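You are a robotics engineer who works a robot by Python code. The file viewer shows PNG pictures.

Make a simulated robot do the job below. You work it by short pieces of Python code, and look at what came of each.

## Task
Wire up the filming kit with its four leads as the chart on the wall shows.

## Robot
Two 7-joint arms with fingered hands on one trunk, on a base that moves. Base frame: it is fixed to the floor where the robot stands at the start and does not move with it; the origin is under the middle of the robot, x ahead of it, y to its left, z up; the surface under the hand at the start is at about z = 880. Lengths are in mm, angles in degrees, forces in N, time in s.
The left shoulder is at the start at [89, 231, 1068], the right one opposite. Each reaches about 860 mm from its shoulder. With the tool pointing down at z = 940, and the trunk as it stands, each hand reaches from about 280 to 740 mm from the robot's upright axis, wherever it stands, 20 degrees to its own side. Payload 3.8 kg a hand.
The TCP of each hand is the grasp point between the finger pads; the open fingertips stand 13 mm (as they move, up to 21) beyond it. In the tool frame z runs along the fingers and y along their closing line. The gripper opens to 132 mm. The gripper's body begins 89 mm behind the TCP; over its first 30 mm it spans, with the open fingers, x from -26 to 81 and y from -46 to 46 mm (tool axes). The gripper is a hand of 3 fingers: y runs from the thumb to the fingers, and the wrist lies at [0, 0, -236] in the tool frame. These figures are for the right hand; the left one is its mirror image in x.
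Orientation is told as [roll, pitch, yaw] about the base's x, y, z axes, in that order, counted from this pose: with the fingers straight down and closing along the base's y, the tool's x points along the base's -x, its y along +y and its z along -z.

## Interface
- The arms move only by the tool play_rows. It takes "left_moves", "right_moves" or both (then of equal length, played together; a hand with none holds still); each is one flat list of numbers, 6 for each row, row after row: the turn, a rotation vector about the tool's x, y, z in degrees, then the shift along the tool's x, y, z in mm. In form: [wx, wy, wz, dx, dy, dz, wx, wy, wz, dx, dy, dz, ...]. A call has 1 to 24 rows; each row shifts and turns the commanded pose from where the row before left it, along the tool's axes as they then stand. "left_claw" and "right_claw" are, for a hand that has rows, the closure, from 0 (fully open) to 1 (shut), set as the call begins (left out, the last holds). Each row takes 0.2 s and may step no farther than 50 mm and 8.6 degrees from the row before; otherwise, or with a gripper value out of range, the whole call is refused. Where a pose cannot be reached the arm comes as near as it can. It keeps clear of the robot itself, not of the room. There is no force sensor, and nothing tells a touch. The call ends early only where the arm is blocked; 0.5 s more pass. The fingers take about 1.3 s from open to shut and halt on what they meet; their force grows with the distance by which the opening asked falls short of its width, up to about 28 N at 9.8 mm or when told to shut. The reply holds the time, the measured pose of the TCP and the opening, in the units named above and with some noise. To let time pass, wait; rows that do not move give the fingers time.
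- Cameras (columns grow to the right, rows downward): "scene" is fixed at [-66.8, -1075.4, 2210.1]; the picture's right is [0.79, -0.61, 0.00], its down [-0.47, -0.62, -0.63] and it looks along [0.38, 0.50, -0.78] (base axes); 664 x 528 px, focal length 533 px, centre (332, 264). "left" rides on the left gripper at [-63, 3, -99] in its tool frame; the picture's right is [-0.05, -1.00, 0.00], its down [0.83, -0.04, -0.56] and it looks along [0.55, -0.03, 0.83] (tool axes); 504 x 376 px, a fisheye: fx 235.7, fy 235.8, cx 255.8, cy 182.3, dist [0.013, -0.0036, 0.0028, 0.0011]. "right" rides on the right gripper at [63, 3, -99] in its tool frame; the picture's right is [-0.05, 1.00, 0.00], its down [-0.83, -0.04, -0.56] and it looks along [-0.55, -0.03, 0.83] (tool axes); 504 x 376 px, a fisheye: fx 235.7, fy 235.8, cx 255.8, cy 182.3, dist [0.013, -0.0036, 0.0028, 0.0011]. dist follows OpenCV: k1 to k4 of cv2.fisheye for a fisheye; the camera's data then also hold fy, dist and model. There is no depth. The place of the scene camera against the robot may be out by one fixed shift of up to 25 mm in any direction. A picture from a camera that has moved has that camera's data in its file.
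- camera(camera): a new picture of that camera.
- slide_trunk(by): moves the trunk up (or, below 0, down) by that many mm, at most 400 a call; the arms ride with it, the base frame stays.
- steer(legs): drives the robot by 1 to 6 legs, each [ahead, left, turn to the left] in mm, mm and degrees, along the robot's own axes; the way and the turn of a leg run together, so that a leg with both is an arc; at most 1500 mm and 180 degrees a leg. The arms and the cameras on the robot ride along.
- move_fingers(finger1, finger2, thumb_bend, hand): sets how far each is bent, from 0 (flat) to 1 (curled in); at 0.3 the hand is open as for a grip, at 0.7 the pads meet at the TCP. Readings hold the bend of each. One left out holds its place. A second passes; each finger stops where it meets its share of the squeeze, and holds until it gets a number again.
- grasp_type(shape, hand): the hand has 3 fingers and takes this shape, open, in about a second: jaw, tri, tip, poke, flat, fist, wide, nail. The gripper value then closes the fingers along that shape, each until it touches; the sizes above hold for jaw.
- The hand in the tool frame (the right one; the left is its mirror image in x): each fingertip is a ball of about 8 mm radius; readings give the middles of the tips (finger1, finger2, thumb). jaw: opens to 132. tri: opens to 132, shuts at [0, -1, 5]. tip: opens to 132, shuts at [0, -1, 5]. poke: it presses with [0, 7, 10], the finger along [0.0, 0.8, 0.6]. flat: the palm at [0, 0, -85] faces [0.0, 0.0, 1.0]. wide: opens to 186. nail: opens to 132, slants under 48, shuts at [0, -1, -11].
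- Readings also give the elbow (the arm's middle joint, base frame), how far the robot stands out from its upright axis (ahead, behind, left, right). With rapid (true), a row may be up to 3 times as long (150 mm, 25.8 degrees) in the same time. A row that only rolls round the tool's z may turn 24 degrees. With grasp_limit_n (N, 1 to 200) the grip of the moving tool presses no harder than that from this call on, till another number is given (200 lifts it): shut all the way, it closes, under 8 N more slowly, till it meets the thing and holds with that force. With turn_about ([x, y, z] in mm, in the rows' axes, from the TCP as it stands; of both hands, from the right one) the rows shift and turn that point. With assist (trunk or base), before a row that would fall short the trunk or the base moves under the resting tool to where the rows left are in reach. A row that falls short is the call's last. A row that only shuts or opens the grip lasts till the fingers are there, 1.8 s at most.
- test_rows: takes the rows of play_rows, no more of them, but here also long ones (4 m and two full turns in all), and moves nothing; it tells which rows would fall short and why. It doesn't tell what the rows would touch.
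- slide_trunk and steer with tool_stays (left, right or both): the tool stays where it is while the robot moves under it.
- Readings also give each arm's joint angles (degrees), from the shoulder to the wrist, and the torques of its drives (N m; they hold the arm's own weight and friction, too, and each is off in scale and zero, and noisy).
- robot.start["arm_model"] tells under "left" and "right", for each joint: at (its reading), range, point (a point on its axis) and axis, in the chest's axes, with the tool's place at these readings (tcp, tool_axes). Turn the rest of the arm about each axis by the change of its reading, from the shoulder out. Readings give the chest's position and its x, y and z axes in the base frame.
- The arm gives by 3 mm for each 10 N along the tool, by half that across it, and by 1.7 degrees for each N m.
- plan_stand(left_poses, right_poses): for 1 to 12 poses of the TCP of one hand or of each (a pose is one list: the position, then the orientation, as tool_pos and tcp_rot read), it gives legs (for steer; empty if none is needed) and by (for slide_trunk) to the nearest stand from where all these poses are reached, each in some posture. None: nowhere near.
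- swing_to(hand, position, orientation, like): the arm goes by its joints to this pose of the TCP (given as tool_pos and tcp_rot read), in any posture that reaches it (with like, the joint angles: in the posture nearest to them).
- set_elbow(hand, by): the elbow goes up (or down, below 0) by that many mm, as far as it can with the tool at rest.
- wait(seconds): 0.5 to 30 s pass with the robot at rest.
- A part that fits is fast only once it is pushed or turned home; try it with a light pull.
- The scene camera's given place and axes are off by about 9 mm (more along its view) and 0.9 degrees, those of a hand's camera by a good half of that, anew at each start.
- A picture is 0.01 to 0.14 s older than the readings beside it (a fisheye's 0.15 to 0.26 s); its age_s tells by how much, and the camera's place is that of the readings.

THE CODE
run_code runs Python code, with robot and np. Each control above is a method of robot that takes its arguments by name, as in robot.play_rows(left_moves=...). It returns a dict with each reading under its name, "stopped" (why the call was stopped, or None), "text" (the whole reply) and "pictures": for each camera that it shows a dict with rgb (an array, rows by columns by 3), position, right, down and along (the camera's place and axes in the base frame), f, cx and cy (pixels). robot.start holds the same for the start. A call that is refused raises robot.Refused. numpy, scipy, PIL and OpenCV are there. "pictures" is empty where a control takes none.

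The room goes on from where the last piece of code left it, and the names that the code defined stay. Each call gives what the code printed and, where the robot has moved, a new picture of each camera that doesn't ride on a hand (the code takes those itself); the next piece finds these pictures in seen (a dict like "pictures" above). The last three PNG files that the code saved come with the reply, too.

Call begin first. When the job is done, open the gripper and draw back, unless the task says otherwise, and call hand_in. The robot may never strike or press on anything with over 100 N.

Request:
begin()

```text
The code runs in /workdir/runs/start0.
t: 0.0
left_tool_pos: [513.5, 195.2, 1173.3]
left_tcp_rot: [0.1, 0.0, 0.1]
left_opening: 131.8
left_shape: jaw
left_bend: [0.3, 0.3, 0.3]
left_fingertips: [[-11.5, 74.9, 4.4], [12.3, 74.1, 4.8], [-0.1, -75.1, 4.1]]
left_joint angles: [157.9, 62.3, -90.9, 68.9, -58.0, 115.2, -45.5]
left_joint torques: [12.94, -0.09, 4.61, -2.57, 0.0, 0.08, 0.0]
left_elbow: [308.3, 360.5, 1266.8]
right_tool_pos: [319.5, -189.5, 986.6]
right_tcp_rot: [0.0, -0.2, 0.0]
right_opening: 132.0
right_shape: jaw
right_bend: [0.3, 0.3, 0.3]
right_fingertips: [[12.1, 74.4, 4.9], [-12.3, 73.5, 4.6], [-0.4, -74.6, 4.3]]
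right_joint angles: [105.7, 73.0, -30.5, 136.1, 123.2, -112.4, 5.9]
right_joint torques: [9.73, 4.31, 4.11, -1.92, 0.02, 0.0, 0.1]
right_elbow: [324.1, -460.1, 1097.8]
trunk travel left (down, up): [-350.0, 132.0]
robot x, y, heading: [0.3, -1.9, 0.2]
stands out: [600.0, 280.0, 433.0, 534.0]
chest position: [46.4, -1.2, 1048.4]
chest axes: [[0.874, 0.0, -0.4859], [0.0, 1.0, 0.0], [0.4859, 0.0, 0.874]]
at 0 s; pictures: scene
```

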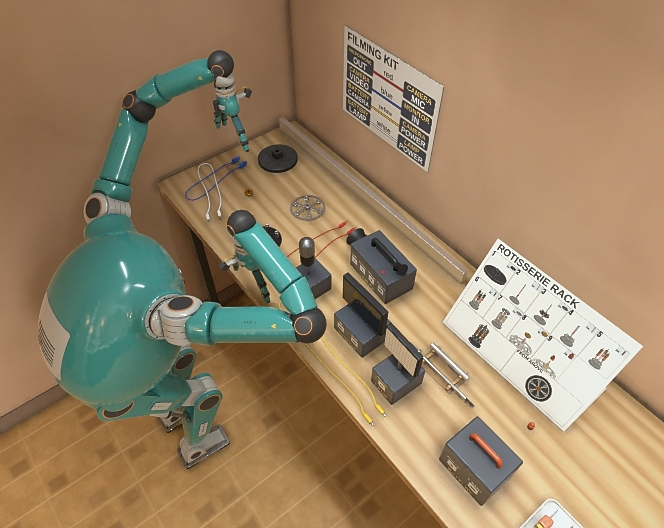

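```python
import numpy as np, cv2, json
from PIL import Image
print(robot.start.keys())
print(robot.start['arm_model'])
def save(rgb,name,scale=2,crop=None):
    im=Image.fromarray(np.asarray(rgb).astype(np.uint8))
    if crop: im=im.crop(crop)
    im=im.resize((int(im.width*scale),int(im.height*scale)),Image.LANCZOS)
    im.save(name)
for c in ['scene','left','right']:
    r=robot.camera(camera=c)
    p=r['pictures'][c]
    print(c,{k:v for k,v in p.items() if k!='rgb'})
    save(p['rgb'],c+'.png',2)
print(r['text'])
```

```text
dict_keys(['stopped', 'text', 't', 'left_tool_pos', 'left_tcp_rot', 'left_opening', 'left_shape', 'left_bend', 'left_fingertips', 'left_joint angles', 'left_joint torques', 'left_elbow', 'right_tool_pos', 'right_tcp_rot', 'right_opening', 'right_shape', 'right_bend', 'right_fingertips', 'right_joint angles', 'right_joint torques', 'right_elbow', 'trunk travel left (down, up)', 'robot x, y, heading', 'stands out', 'chest position', 'chest axes', 'pictures', 'arm_model'])
{'left': {'at': [157.9, 62.32, -90.88, 68.87, -58.05, 115.16, -45.47], 'range': [[-66.0, 170.0], [-23.0, 147.0], [-147.0, 147.0], [2.0, 144.0], [-164.0, 164.0], [-115.0, 115.0], [-172.0, 172.0]], 'point': [[20.0, 173.9, 0.0], [27.7, 231.3, 37.5], [53.4, 278.1, 118.2], [121.6, 361.7, 318.6], [160.0, 324.0, 402.5], [232.3, 195.7, 541.4], [259.1, 195.7, 493.3]], 'axis': [[0.0, -0.9553, -0.2955], [-0.9265, -0.1112, 0.3595], [-0.2655, -0.4839, -0.8339], [0.9223, 0.1245, -0.3659], [-0.3577, 0.6335, -0.6861], [0.6123, 0.7138, 0.3399], [-0.4861, 0.0008, 0.8739]], 'slides': [False, False, False, False, False, False, False], 'tcp': [347.2, 195.5, 334.8], 'tool_axes': [[-0.8739, -0.0014, -0.4861], [-0.0008, 1.0, -0.0014], [0.4861, -0.0008, -0.8739]]}, 'right': {'at': [105.7, 73.05, -30.54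, 136.06, 123.19, -112.44, 5.94], 'range': [[-66.0, 170.0], [-23.0, 147.0], [-147.0, 147.0], [2.0, 144.0], [-164.0, 164.0], [-115.0, 115.0], [-172.0, 172.0]], 'point': [[20.0, -173.9, 0.0], [39.6, -235.3, 24.8], [91.9, -307.4, 62.4], [218.9, -459.4, 174.5], [208.0, -375.4, 227.2], [153.4, -189.4, 285.0], [180.2, -189.4, 237.0]], 'axis': [[0.0, -0.9553, 0.2955], [0.2705, -0.2845, -0.9197], [0.5403, -0.7458, 0.3896], [-0.8237, -0.3742, 0.426], [-0.2698, 0.9195, 0.286], [0.8682, 0.1038, 0.4852], [0.4879, -0.0004, -0.8729]], 'slides': [False, False, False, False, False, False, False], 'tcp': [268.7, -189.5, 78.7], 'tool_axes': [[-0.8729, -0.0003, -0.4879], [-0.0001, 1.0, -0.0005], [0.4879, -0.0004, -0.8729]]}}
scene {'position': array([  -66.8, -1075.4,  2210.1]), 'right': array([ 0.7939, -0.6081,  0.    ]), 'down': array([-0.4725, -0.6169, -0.6295]), 'along': array([ 0.3828,  0.4998, -0.777 ]), 'f': 533.4, 'cx': 332.0, 'cy': 264.0, 'age_s': 0.092}
left {'position': array([ 574.3,  199.1, 1271.4]), 'right': array([ 5.290e-02, -9.986e-01,  7.000e-04]), 'down': array([-0.8293, -0.0436,  0.5571]), 'along': array([-0.5562, -0.03  , -0.8305]), 'f': 235.7, 'cx': 255.8, 'cy': 182.3, 'fy': 235.8, 'dist': array([ 0.013 , -0.0036,  0.0028,  0.0011]), 'model': 'fisheye', 'age_s': 0.2}
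right {'position': array([ 257.2, -185.5, 1087.8]), 'right': array([0.0522, 0.9987, 0.0017]), 'down': array([ 0.83  , -0.0443,  0.5561]), 'along': array([ 0.5554, -0.0277, -0.8312]), 'f': 235.7, 'cx': 255.8, 'cy': 182.3, 'fy': 235.8, 'dist': array([ 0.013 , -0.0036,  0.0028,  0.0011]), 'model': 'fisheye', 'age_s': 0.243}
taken
at 0 s; pictures: scene.png, left.png, right.png
```

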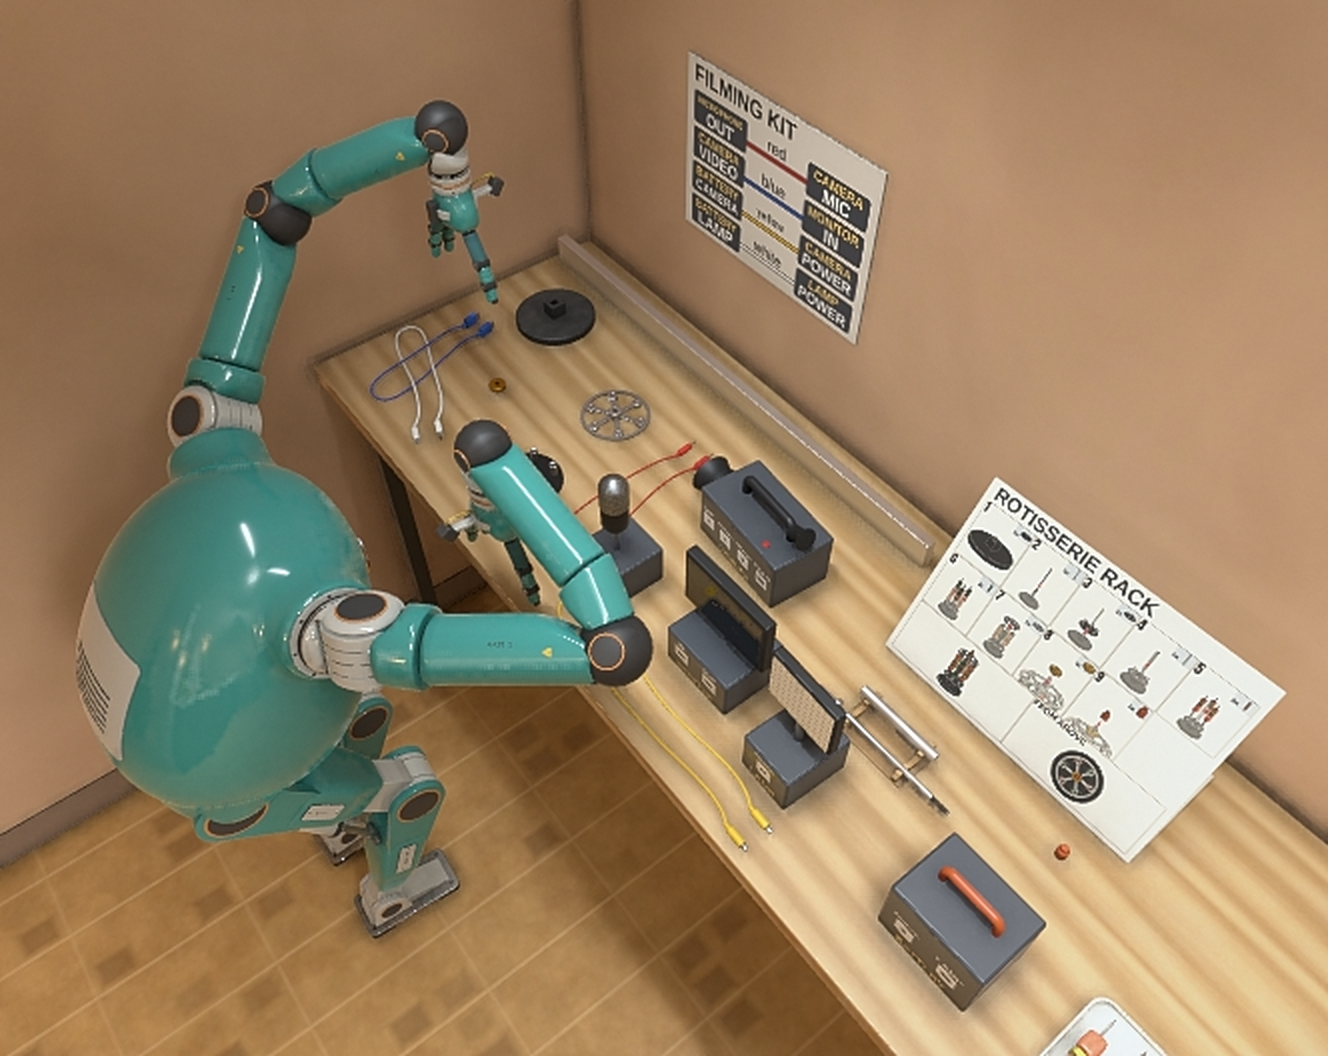

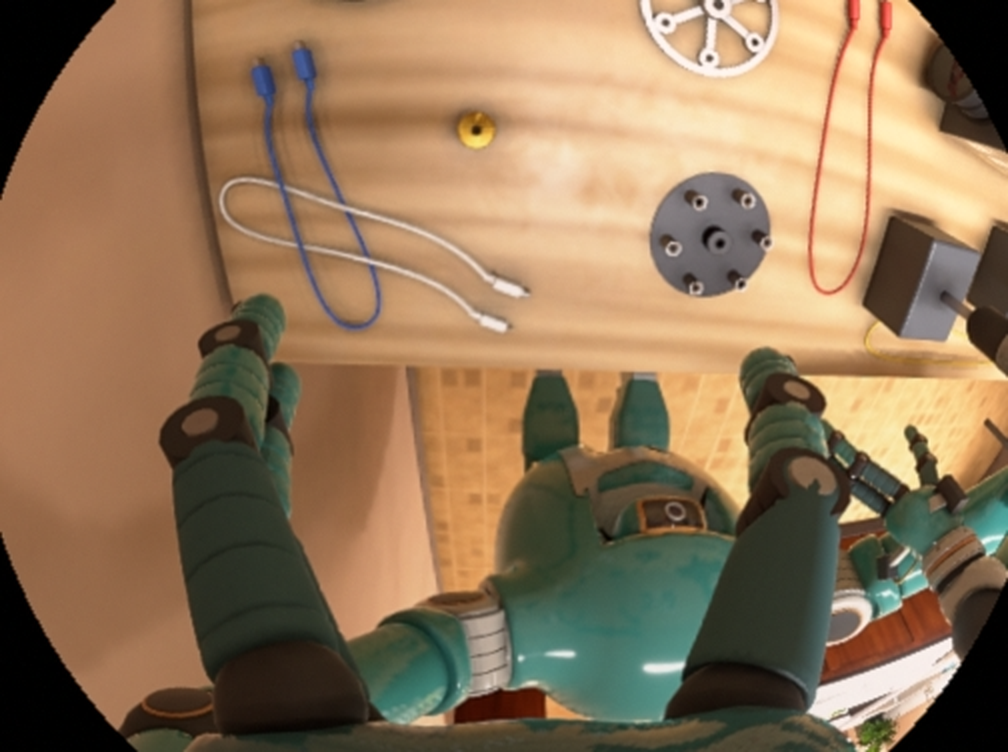

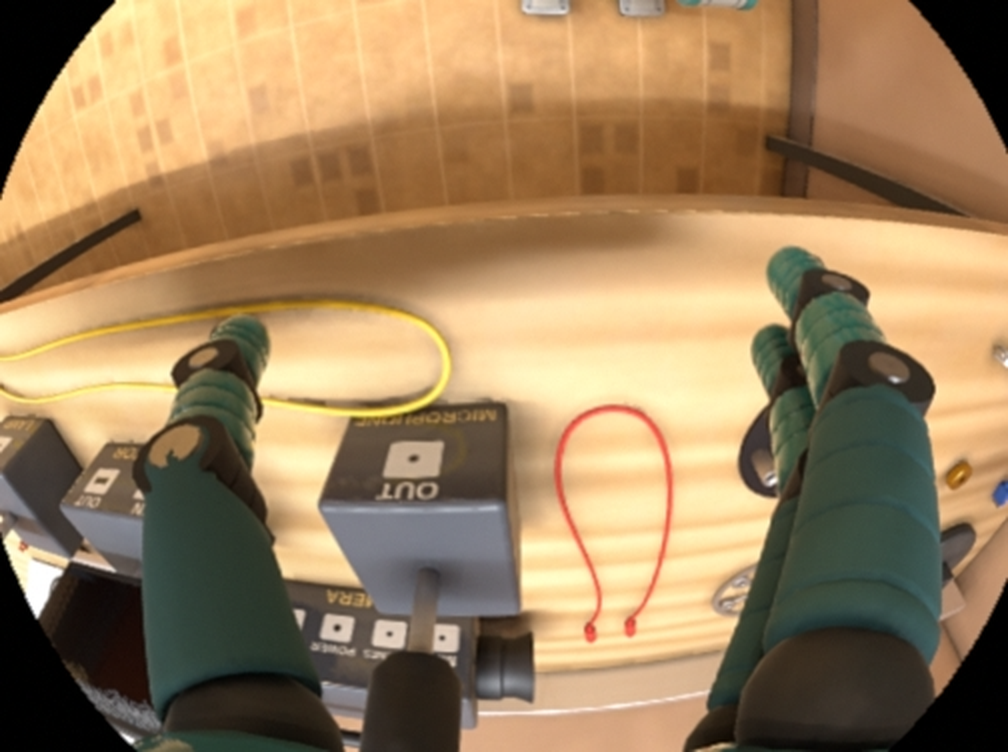

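```python
from scipy.spatial.transform import Rotation as Rot
np.set_printoptions(precision=1,suppress=True,linewidth=160)
def ray(p,u,v):
    if p.get('model')=='fisheye':
        K=np.array([[p['f'],0,p['cx']],[0,p['fy'],p['cy']],[0,0,1]])
        x=(u-p['cx'])/p['f']; y=(v-p['cy'])/p['fy']
        td=np.hypot(x,y); k=p['dist']; th=td
        for i in range(20):
            f=th*(1+k[0]*th**2+k[1]*th**4+k[2]*th**6+k[3]*th**8)-td
            df=1+3*k[0]*th**2+5*k[1]*th**4+7*k[2]*th**6+9*k[3]*th**8
            th-=f/df
        s=np.sin(th)/td if td>1e-9 else 1
        d=x*s*p['right']+y*s*p['down']+np.cos(th)*p['along']
    else:
        d=(u-p['cx'])/p['f']*p['right']+(v-p['cy'])/p['f']*p['down']+p['along']
    return d/np.linalg.norm(d)
def proj(p,X):
    X=np.asarray(X,float); d=X-p['position']
    x=d@p['right'];y=d@p['down'];z=d@p['along']
    if p.get('model')=='fisheye':
        r=np.hypot(x,y); th=np.arctan2(r,z);k=p['dist']
        td=th*(1+k[0]*th**2+k[1]*th**4+k[2]*th**6+k[3]*th**8)
        s=td/np.maximum(r,1e-9)
        return np.stack([p['cx']+p['f']*x*s,p['cy']+p['fy']*y*s],-1)
    return np.stack([p['cx']+p['f']*x/z,p['cy']+p['f']*y/z],-1)
def onz(p,u,v,z=880):
    d=ray(p,u,v); t=(z-p['position'][2])/d[2]
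    return p['position']+t*d
def triang(obs):
    A=np.zeros((3,3));b=np.zeros(3)
    for p,u,v in obs:
        d=ray(p,u,v);M=np.eye(3)-np.outer(d,d);A+=M;b+=M@p['position']
    X=np.linalg.solve(A,b)
    res=[np.linalg.norm(np.cross(X-p['position'],ray(p,u,v))) for p,u,v in obs]
    return X,np.array(res)
def cam(c):
    return robot.camera(camera=c)['pictures'][c]
def ortho(p,x0,x1,y0,y1,z=880,s=1.0):
    # top view: up = +x, left=+y
    xs=np.arange(x1,x0,-1/s); ys=np.arange(y1,y0,-1/s)
    Y,X=np.meshgrid(ys,xs)
    P=np.stack([X,Y,np.full_like(X,z)],-1)
    uv=proj(p,P).astype(np.float32)
    return cv2.remap(np.asarray(p['rgb']).astype(np.uint8),uv[...,0],uv[...,1],cv2.INTER_CUBIC)
def grid(im,x0,x1,y0,y1,s,step=100):
    im=im.copy()
    for x in range(int(np.ceil(x0/step))*step,int(x1)+1,step):
        r=int((x1-x)*s); cv2.line(im,(0,r),(im.shape[1],r),(0,255,255),1); cv2.putText(im,str(x),(2,r-2),0,0.4,(0,0,255),1)
    for y in range(int(np.ceil(y0/step))*step,int(y1)+1,step):
        c=int((y1-y)*s); cv2.line(im,(c,0),(c,im.shape[0]),(0,255,255),1); cv2.putText(im,str(y),(c+2,12),0,0.4,(0,0,255),1)
    return im
S0=cam('scene');L0=cam('left');R0=cam('right')
save(S0['rgb'],'chart.png',6,(335,20,455,180))
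save(S0['rgb'],'kit.png',5,(270,210,540,520))
im=grid(ortho(S0,150,1000,-1300,600,880,0.8),150,1000,-1300,600,0.8)
Image.fromarray(im).save('top.png')
```

```text
at 0 s; pictures: chart.png, kit.png, top.png
```

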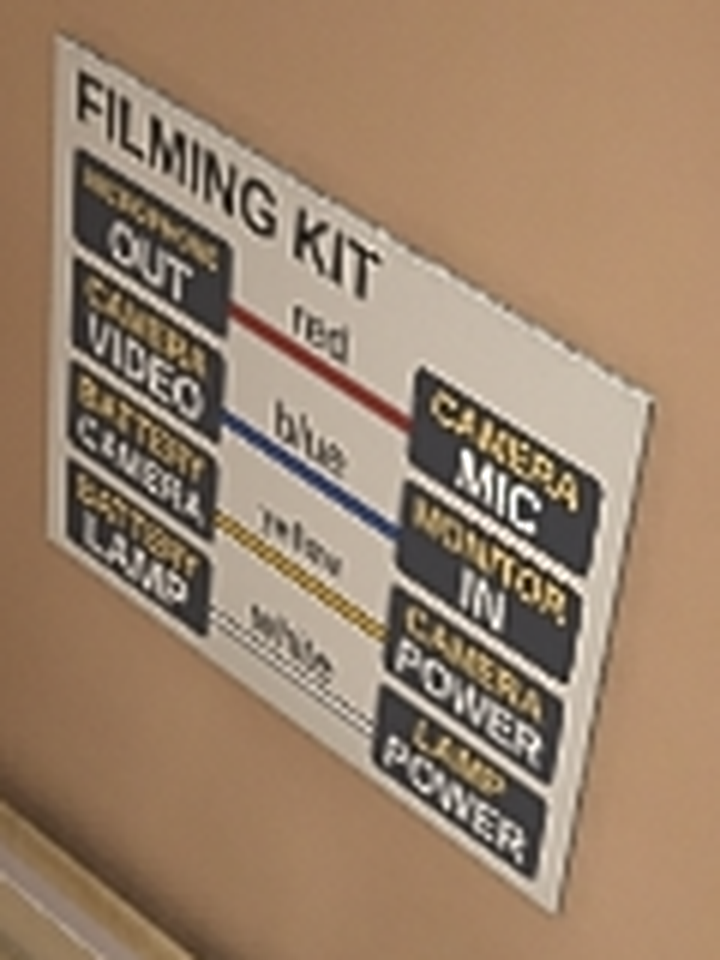

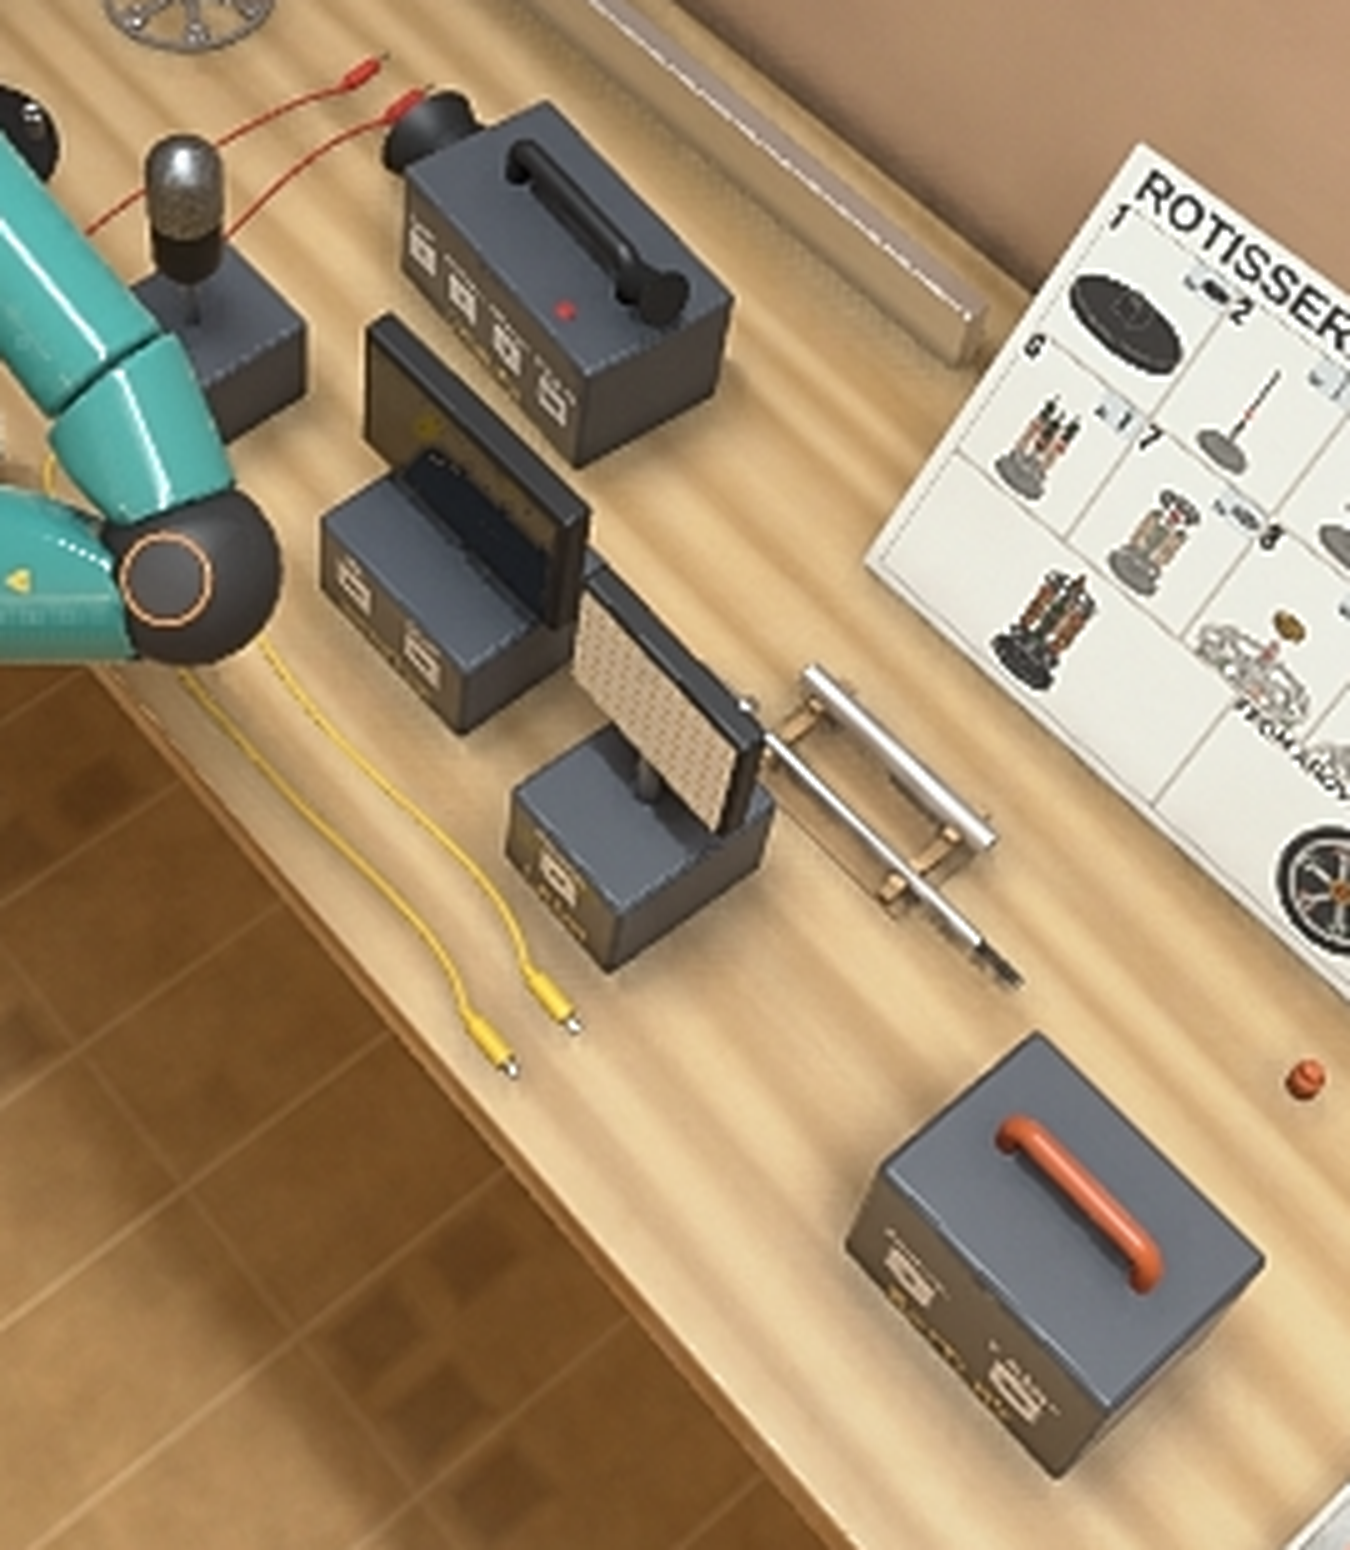

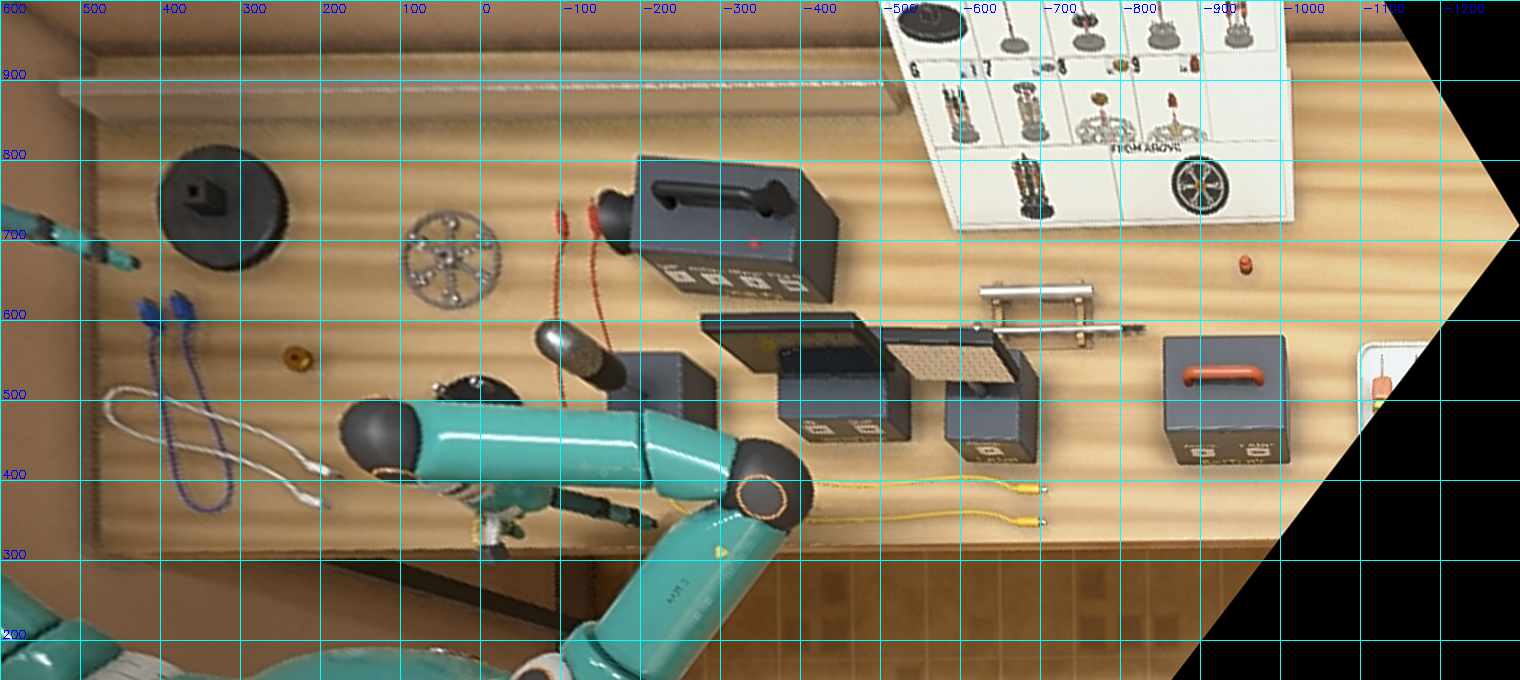

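```python
RB=np.diag([-1.,1,-1])
def rpy2R(rpy): return Rot.from_euler('xyz',rpy,degrees=True).as_matrix()@RB
def R2rpy(R): return Rot.from_matrix(R@RB.T).as_euler('xyz',degrees=True)
last={}
def upd(r):
    global last
    if 'right_tool_pos' in r: last=r
    if r.get('stopped'): print('STOPPED:',r['stopped'])
    return r
r=robot.camera(camera='right'); print(r.keys())
r=upd(robot.slide_trunk(by=120)); print(r['text'])
rs=[robot.wait(seconds=0.5) for i in range(6)]
for r in rs: print(r['right_tool_pos'],r['right_tcp_rot'],r['right_joint torques'])
```

```text
dict_keys(['stopped', 'text', 'taken', 'pictures'])
t: 2.0
left_tool_pos: [514.8, 195.5, 1289.9]
left_tcp_rot: [0.0, 0.4, 0.1]
left_opening: 131.8
left_shape: jaw
left_bend: [0.3, 0.3, 0.3]
left_fingertips: [[-11.5, 74.9, 4.4], [12.3, 74.1, 4.8], [-0.1, -75.1, 4.1]]
left_joint angles: [132.6, 50.6, -86.5, 52.1, -63.1, 115.1, -55.9]
left_joint torques: [15.34, 2.64, 4.35, -1.96, -0.01, 0.18, 0.04]
left_elbow: [280.3, 321.8, 1389.1]
right_tool_pos: [320.6, -189.2, 1104.7]
right_tcp_rot: [-0.2, 0.2, -0.1]
right_opening: 132.0
right_shape: jaw
right_bend: [0.3, 0.3, 0.3]
right_fingertips: [[12.1, 74.4, 4.9], [-12.3, 73.5, 4.6], [-0.4, -74.6, 4.3]]
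right_joint angles: [86.7, 66.9, -37.4, 127.4, 113.4, -111.6, -4.9]
right_joint torques: [12.02, 5.24, 5.18, -0.8, 0.15, -0.09, 0.14]
right_elbow: [269.3, -457.3, 1221.4]
trunk travel left (down, up): [-470.0, 12.0]
robot x, y, heading: [0.3, -1.9, 0.2]
stands out: [603.0, 280.0, 392.0, 531.0]
chest position: [-5.4, -0.2, 1173.5]
chest axes: [[0.9835, 0.0, -0.1812], [0.0, 1.0, 0.0001], [0.1812, -0.0001, 0.9835]]
[321.4, -189.3, 1106.9] [-0.2, -0.1, 0.0] [11.91, 5.17, 5.24, -0.98, 0.06, -0.08, 0.08]
[321.1, -189.3, 1107.3] [-0.2, -0.1, 0.0] [12.07, 5.14, 5.21, -1.33, 0.03, -0.03, 0.1]
[320.2, -189.5, 1106.7] [-0.2, -0.1, 0.0] [11.68, 4.55, 4.97, -1.06, 0.0, -0.03, 0.07]
[320.2, -189.5, 1106.8] [-0.2, -0.1, 0.0] [11.74, 4.61, 5.17, -0.86, 0.0, -0.06, 0.07]
[320.1, -189.5, 1106.8] [-0.2, -0.1, 0.0] [11.88, 4.62, 4.57, -1.26, -0.02, -0.02, 0.06]
[320.1, -189.5, 1106.9] [-0.2, -0.1, 0.0] [11.61, 4.47, 5.0, -1.29, 0.01, 0.02, 0.05]
at 5 s; pictures: scene
```

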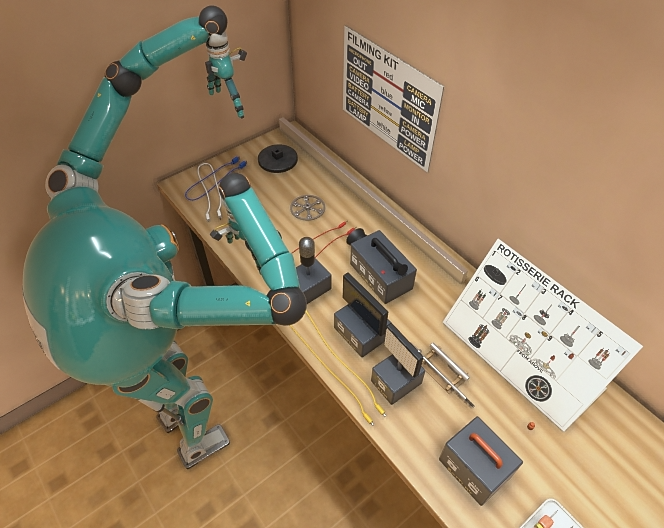

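```python
def st():
    return upd(robot.wait(seconds=0.5))
def pose(h,r=None):
    r=r or last
    return np.array(r[h+'_tool_pos'],float), rpy2R(r[h+'_tcp_rot'])
def mkrows(p0,R0,way,step=30,astep=7):
    rows=[];p=p0.copy();R=R0.copy()
    for p1,R1 in way:
        p1=np.asarray(p1,float)
        rv=Rot.from_matrix(R.T@R1).as_rotvec()
        n=max(1,int(np.ceil(np.linalg.norm(p1-p)/step)),int(np.ceil(np.degrees(np.linalg.norm(rv))/astep)))
        dp=(p1-p)/n; dR=Rot.from_rotvec(rv/n).as_matrix()
        for i in range(n):
            rows.append(list(np.degrees(rv/n))+list(R.T@dp))
            R=R@dR;p=p+dp
    return rows
def flat(rows): return [float(x) for r in rows for x in r]
def asR(o):
    o=np.asarray(o,float)
    return o if o.shape==(3,3) else rpy2R(o)
def test(h,way,step=30):
    p0,R0=pose(h)
    rows=mkrows(p0,R0,[(p,asR(o)) for p,o in way],step=1e4,astep=1e4)
    return robot.test_rows(**{h+'_moves':flat(rows)})['text']
def brief(h):
    r=last
    print(h,'pos',r[h+'_tool_pos'],'rot',r[h+'_tcp_rot'],'open',r[h+'_opening'],'q',r[h+'_joint angles'],'elb',r[h+'_elbow'],'t',r['t'])
def play(h,rows,claw=None,**kw):
    for i in range(0,len(rows),24):
        a={h+'_moves':flat(rows[i:i+24])}
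        if claw is not None: a[h+'_claw']=claw
        r=upd(robot.play_rows(**a,**kw))
        if r.get('stopped'): return r
    return r
def move(h,p,o=None,step=30,astep=7,claw=None,quiet=False,**kw):
    p0,R0=pose(h)
    R=R0 if o is None else asR(o)
    r=play(h,mkrows(p0,R0,[(p,R)],step,astep),claw,**kw)
    if not quiet: brief(h)
    return r
def rel(h,d,step=10,claw=None,quiet=False,**kw):
    p0,R0=pose(h)
    return move(h,p0+np.asarray(d,float),R0,step,claw=claw,quiet=quiet,**kw)
PICS={}
def shot(h,name,scale=2,flip=None,wait=True):
    if wait: st()
    p=cam(h); p['tool']=pose(h); p['hand']=h; PICS[name]=p
    show(p,name,scale)
    return p
def isflip(p): return p['down'][0]>0
def show(p,name,scale=2,crop=None):
    rgb=np.asarray(p['rgb'])
    if p.get('model')=='fisheye': rgb=rgb[::-1,::-1]
    save(rgb,name+'.png',scale,crop)
def uvf(U,V,scale=2,crop=(0,0)):
    # coordinates in flipped, scaled picture -> raw pixel
    return 503-((U+0.5)/scale-0.5+crop[0]), 375-((V+0.5)/scale-0.5+crop[1])
st()
print(test('right',[([400,-330,1150],[0,-15,0])]))
r=move('right',[380,-330,1150],[0,-15,0])
print(r['text'])
shot('right','a1')
```

```text
every row is in reach
right fingertips at the last pose, as now bent (base frame): [[389.0, -256.0, 1142.0], [413.0, -256.0, 1148.0], [401.0, -405.0, 1146.0]]
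right pos [379.7, -330.0, 1151.4] rot [0.1, -15.0, 0.2] open 132.0 q [81.7, 97.5, -37.5, 121.2, 107.1, -98.3, -40.7] elb [126.4, -532.3, 1273.4] t 7.2
t: 7.2
left_tool_pos: [512.2, 194.5, 1292.6]
left_tcp_rot: [-0.1, 0.0, 0.1]
left_opening: 131.8
left_shape: jaw
left_bend: [0.3, 0.3, 0.3]
left_fingertips: [[-11.5, 74.9, 4.4], [12.3, 74.1, 4.8], [-0.1, -75.1, 4.1]]
left_joint angles: [132.6, 50.6, -86.5, 52.2, -63.1, 115.1, -55.8]
left_joint torques: [14.9, 2.0, 3.99, -2.25, -0.04, 0.08, 0.0]
left_elbow: [279.4, 322.7, 1387.8]
right_tool_pos: [379.7, -330.0, 1151.4]
right_tcp_rot: [0.1, -15.0, 0.2]
right_opening: 132.0
right_shape: jaw
right_bend: [0.3, 0.3, 0.3]
right_fingertips: [[12.1, 74.4, 4.9], [-12.3, 73.5, 4.6], [-0.4, -74.6, 4.3]]
right_joint angles: [81.7, 97.5, -37.5, 121.2, 107.1, -98.3, -40.7]
right_joint torques: [8.4, 5.04, 5.16, -1.68, -0.23, 0.02, 0.11]
right_elbow: [126.4, -532.3, 1273.4]
right joints allow a turn about the tool's z of: [210.0, -130.0]
trunk travel left (down, up): [-470.0, 12.0]
robot x, y, heading: [0.3, -1.9, 0.2]
stands out: [600.0, 280.0, 393.0, 605.0]
chest position: [-8.2, 0.1, 1174.1]
chest axes: [[0.9842, 0.0001, -0.1768], [0.0, 1.0, 0.0001], [0.1768, -0.0001, 0.9842]]
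at 8 s; pictures: scene, a1.png
```

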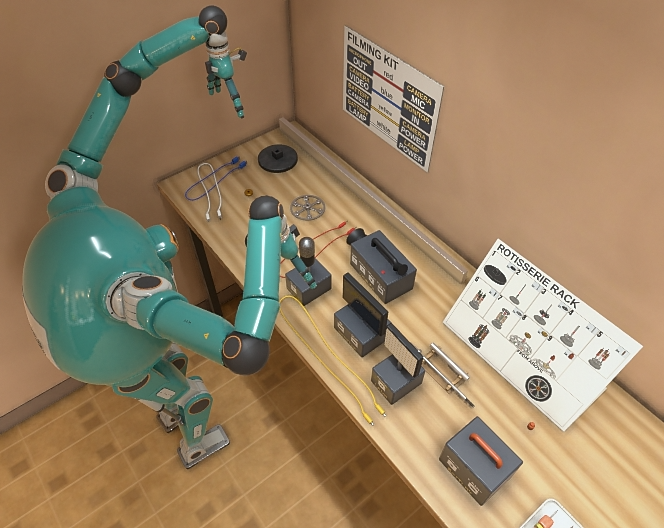

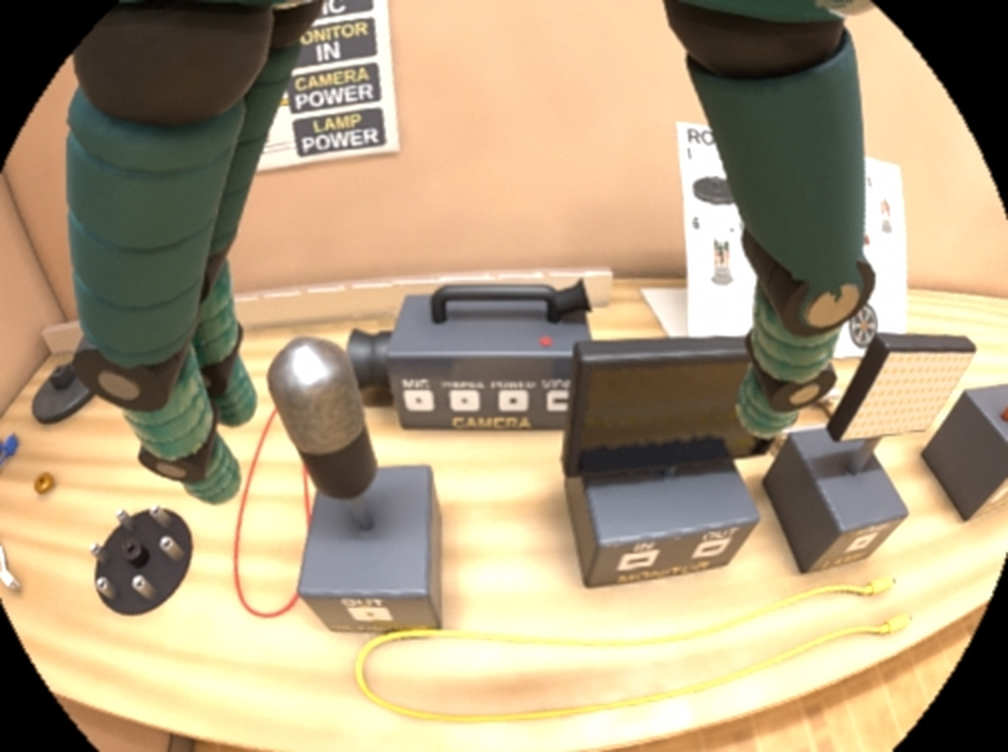

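```python
R0['tool']=pose('right',robot.start);R0['hand']='right';PICS['r0']=R0
L0['tool']=pose('left',robot.start);L0['hand']='left';PICS['l0']=L0
move('right',[560,-340,1160],[0,-5,0]); shot('right','a2')
move('right',[340,-340,1160],[0,-25,0])
print(test('right',[([340,-400,1020],[0,-35,0])]))
move('right',[340,-400,1020],[0,-35,0]); shot('right','a3')
```

```text
right pos [560.5, -341.1, 1157.2] rot [0.2, -5.0, 0.0] open 132.0 q [102.5, 65.8, -62.1, 65.5, 94.0, -107.4, -65.8] elb [278.4, -433.2, 1281.1] t 9.6
right pos [340.0, -340.0, 1160.8] rot [0.0, -25.0, -0.4] open 132.0 q [93.0, 115.9, -48.9, 134.7, 109.9, -83.8, -42.0] elb [30.4, -536.9, 1302.7] t 12.3
right hand would fall short: row 1 (row 1: joint 2, 4 at its end (1 is at the shoulder); short by 29.0 mm and 2.0 degrees; another posture of the arm reaches the last pose; with assist the robot looks for a place from which the rows are in reach)
right fingertips at the last pose, as now bent (base frame): [[332.0, -325.0, 1010.0], [352.0, -325.0, 1024.0], [342.0, -474.0, 1017.0]]
right pos [339.3, -387.0, 1052.5] rot [0.4, -32.7, -0.3] open 132.0 q [37.1, 146.8, -40.8, 143.9, 100.4, -22.6, -50.3] elb [-26.5, -443.6, 1420.7] t 14.4
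at 15 s; pictures: scene, a2.png, a3.png
```

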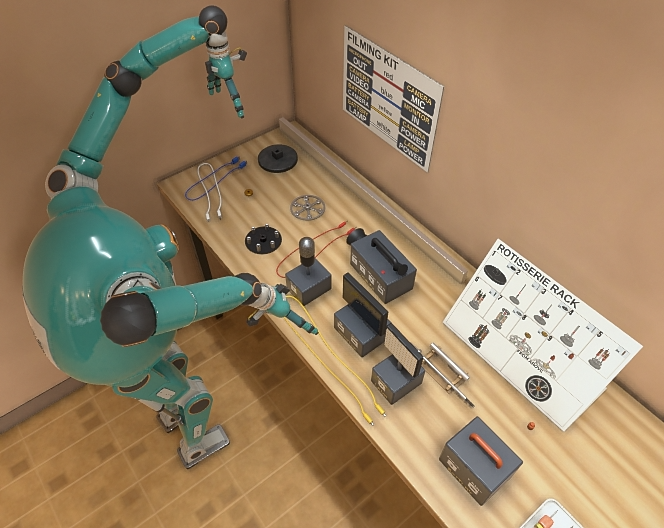

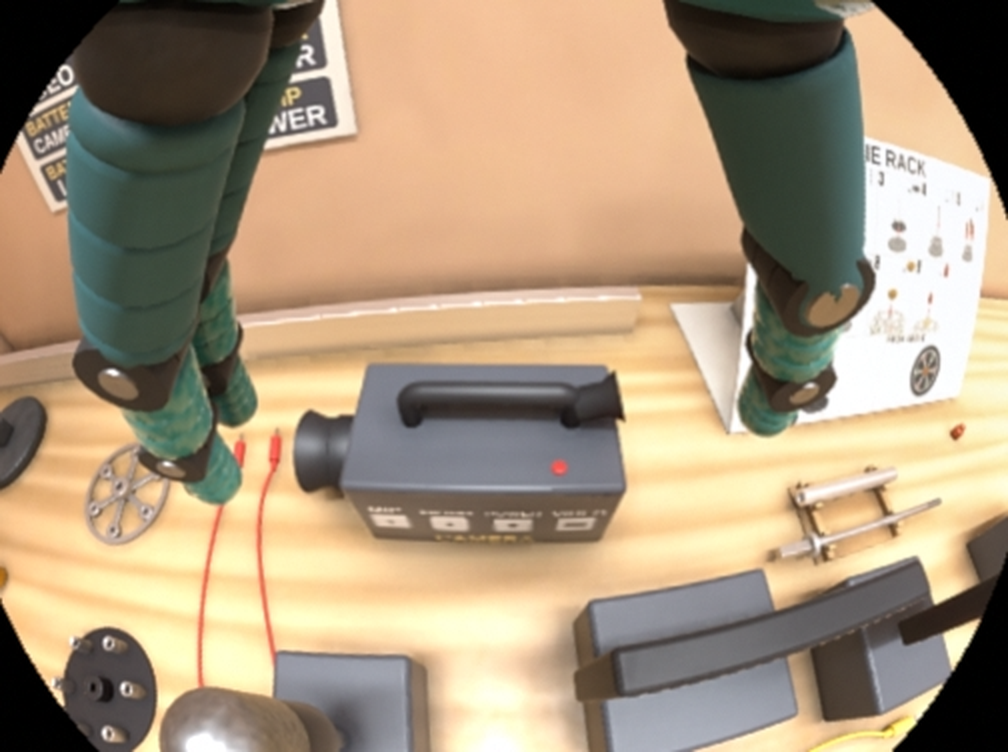

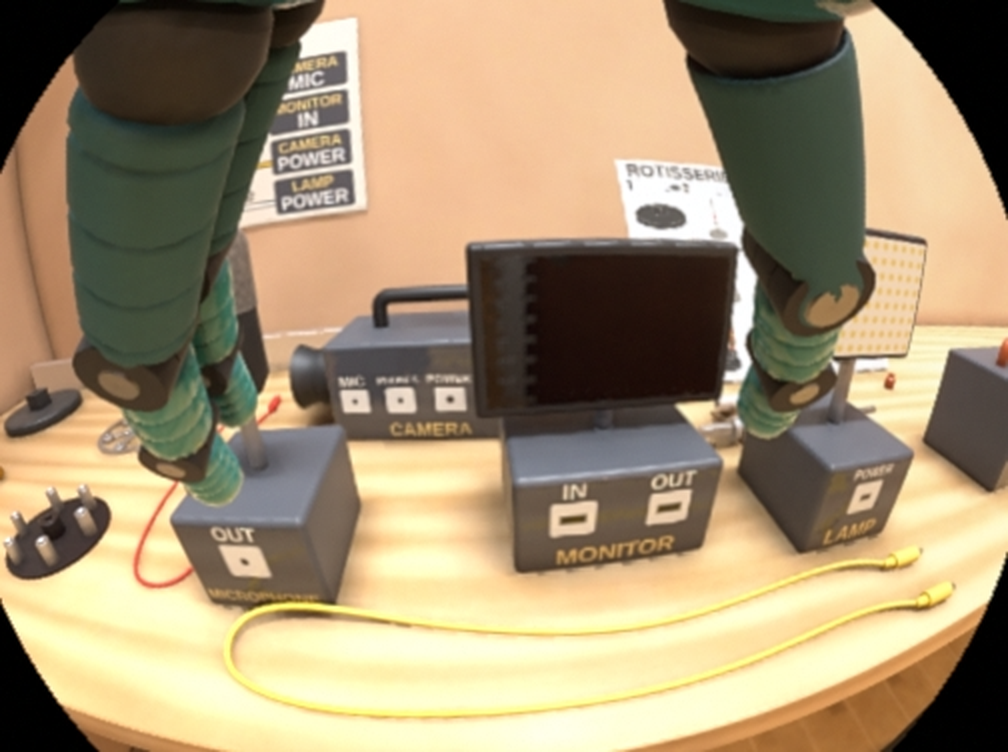

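```python
def T(name,**obs):
    X,res=triang([(PICS[k],*uvf(*v)) for k,v in obs.items()])
    print(name,X,res);return X
T('MIC',a1=(419,400),a2=(390,521),a3=(355,401))
T('PHONES',a1=(465,400),a2=(449,524),a3=(400,400))
T('POWER',a1=(513,400),a2=(513,525),a3=(450,399))
T('micOUT',a1=(370,614),a3=(244,561),r0=(1007-413,751-459))
T('monIN',a1=(637,559),a3=(573,518))
T('monOUT',a1=(712,549),a3=(668,508))
T('lamp',a1=(860,542),a3=(865,497))
T('cam top front left',a1=(388,355),a2=(341,487),a3=(324,349))
T('cam bottom front left',a1=(402,427),a2=(374,538))
T('screen top left front',a1=(577,360),a2=(620,695),a3=(469,245))
T('screen top left back',a1=(577,342),a2=(617,652))
T('screen bottom left',a1=(566,475),a2=(580,700),a3=(479,415))
T('mon base top front left',a1=(598,546),a3=(512,487))
T('mon base bottom front left',a1=(587,586),a3=(517,571))
T('mon base bottom front right',a1=(727,567),a3=(703,547))
T('mic base top back right',a1=(430,466),a2=(410,657),a3=(343,427))
T('mic base bottom front right',a1=(440,630),a3=(335,604))
T('mic top',a1=(312,380),a2=(205,735))
T('red led',a1=(545,342),a2=(560,467))
T('yellow plug1',a1=(882,585),a3=(905,556))
T('yellow plug2',a1=(898,624),a3=(937,595))
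p=PICS['a2']
for n,uv,z in [('mon base back top left',(590,603),950),('mon base back top right',(762,570),950),('VIDEO',(574,524),930)]:
    print(n,onz(p,*uvf(*uv),z))
```

```text
MIC [ 628.4 -262.5  922.6] [1.6 0.6 1.1]
PHONES [ 624.5 -307.2  923.6] [1.9 0.9 1.6]
POWER [ 621.2 -353.7  923.9] [2.  1.7 1.8]
micOUT [ 413.7 -241.7  926.4] [0.2 2.7 2.9]
monIN [ 448.7 -432.6  921.2] [0.7 0.7]
monOUT [ 447.6 -493.4  922.5] [1.5 1.5]
lamp [ 426.3 -644.2  920.1] [0.1 0.1]
cam top front left [ 631.9 -239.4  975.2] [2.5 1.1 1.6]
cam bottom front left [ 626.  -242.   890.4] [0.6 0.6]
screen top left front [ 490.3 -378.5 1075. ] [2.3 2.1 1.1]
screen top left back [ 505.5 -379.9 1077.4] [0.9 0.9]
screen bottom left [ 490.3 -380.5  973.6] [2.1 1.9 1.9]
mon base top front left [ 448.4 -397.4  947.8] [1.6 1.6]
mon base bottom front left [ 449.  -399.8  879.6] [1.7 1.7]
mon base bottom front right [ 447.9 -525.7  882.3] [0.1 0.1]
mic base top back right [ 522.5 -283.2  951.4] [1.6 1.8 1.3]
mic base bottom front right [ 417.7 -285.9  884.2] [0.7 0.7]
mic top [ 470.9 -236.8 1087.8] [3. 3.]
red led [ 635.1 -383.9  983.4] [1.5 1.5]
yellow plug1 [ 392.4 -684.   881.9] [1.3 1.3]
yellow plug2 [ 350.8 -685.5  879.1] [1.4 1.4]
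mon base back top left [ 551.2 -399.1  950. ]
mon base back top right [ 554.1 -527.5  950. ]
VIDEO [ 615.4 -399.4  930. ]
at 15 s; pictures: none, as the robot has not moved
```

```python
def okrows(h,rows):
    # test a list of rows (merged in long rows is not needed if <=24)
    t=robot.test_rows(**{h+'_moves':flat(rows)})['text']
    return t.startswith('every row'),t
def move(h,p,o=None,step=30,astep=7,claw=None,quiet=False,check=True,**kw):
    p0,R0=pose(h)
    R=R0 if o is None else asR(o)
    if check:
        ok,t=okrows(h,mkrows(p0,R0,[(p,R)],1e4,1e4))
        if not ok: raise RuntimeError('not in reach: '+t)
    r=play(h,mkrows(p0,R0,[(p,R)],step,astep),claw,**kw)
    if not quiet: brief(h)
    e=np.linalg.norm(pose(h)[0]-np.asarray(p,float))
    if r.get('stopped') or e>8: raise RuntimeError('move ended off by %.1f: %s'%(e,r.get('stopped')))
    return r
move('right',[380,-330,1170],[0,-15,0])
ims=[]
for shape in ['jaw','tri','tip','nail']:
    r=upd(robot.grasp_type(shape=shape,hand='right'))
    for c in [0.7,0.85,0.92,1.0]:
        r=play('right',[[0]*6],claw=c,grasp_limit_n=5)
        print(shape,c,r['right_opening'],r['right_bend'],r['right_fingertips'])
        if c in(0.85,):
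            st();p=cam('right');ims.append(np.asarray(p['rgb'])[::-1,::-1])
im=np.vstack([np.hstack(ims[:2]),np.hstack(ims[2:])]);save(im,'shapes.png',1.5)
```

```text
right pos [379.0, -330.8, 1171.6] rot [-0.3, -14.9, 0.6] open 132.0 q [13.0, 134.3, 15.7, 113.8, 128.5, -73.2, -57.6] elb [52.3, -466.8, 1401.0] t 16.5
jaw 0.7 39.1 [0.6, 0.6, 0.57] [[11.9, 24.3, 3.8], [-11.5, 25.9, 4.2], [0.0, -28.7, 4.8]]
jaw 0.85 20.0 [0.64, 0.64, 0.64] [[11.9, 17.9, 4.9], [-12.0, 17.1, 5.2], [-0.2, -18.3, 4.0]]
jaw 0.92 11.5 [0.68, 0.68, 0.67] [[12.3, 11.5, 5.4], [-12.0, 12.8, 4.4], [-0.1, -12.1, 3.1]]
jaw 1.0 0.0 [0.71, 0.71, 0.7] [[12.0, 4.8, 4.3], [-11.8, 4.8, 4.7], [0.2, -5.3, 3.1]]
tri 0.7 39.7 [0.58, 0.58, 0.58] [[12.2, 27.9, 5.0], [-12.0, 27.6, 4.9], [-0.2, -29.1, 3.4]]
tri 0.85 19.5 [0.65, 0.65, 0.64] [[12.6, 17.2, 5.2], [-12.2, 17.4, 5.7], [-0.5, -18.2, 3.3]]
tri 0.92 10.3 [0.68, 0.68, 0.68] [[11.7, 13.4, 5.1], [-12.2, 13.0, 5.2], [-0.6, -11.3, 2.9]]
tri 1.0 0.0 [0.71, 0.71, 0.71] [[11.6, 4.8, 4.0], [-12.3, 4.8, 4.5], [-0.3, -3.8, 3.2]]
tip 0.7 40.7 [0.58, 0.58, 0.58] [[12.1, 28.3, 4.8], [-11.6, 28.5, 4.3], [0.4, -28.4, 4.1]]
tip 0.85 19.7 [0.64, 0.64, 0.64] [[12.8, 16.7, 4.5], [-11.8, 16.3, 5.3], [0.7, -18.0, 4.6]]
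tip 0.92 11.2 [0.68, 0.68, 0.67] [[11.9, 12.0, 3.9], [-12.3, 12.0, 3.4], [0.0, -10.2, 4.0]]
tip 1.0 0.1 [0.71, 0.71, 0.7] [[12.0, 4.3, 4.7], [-12.5, 3.7, 5.4], [-0.5, -4.9, 2.8]]
nail 0.7 39.8 [0.62, 0.62, 0.46] [[12.5, 27.7, -11.2], [-12.1, 27.7, -11.6], [-0.2, -29.0, -12.0]]
nail 0.85 22.0 [0.7, 0.7, 0.52] [[12.8, 17.6, -11.3], [-12.4, 17.8, -11.0], [0.1, -21.3, -11.3]]
nail 0.92 11.6 [0.72, 0.72, 0.57] [[12.0, 12.7, -11.0], [-12.5, 13.5, -10.9], [-0.4, -14.4, -13.6]]
nail 1.0 0.0 [0.76, 0.76, 0.88] [[11.8, 3.2, -12.6], [-12.5, 4.1, -12.7], [-0.6, -5.9, -12.4]]
at 48 s; pictures: scene, shapes.png
```

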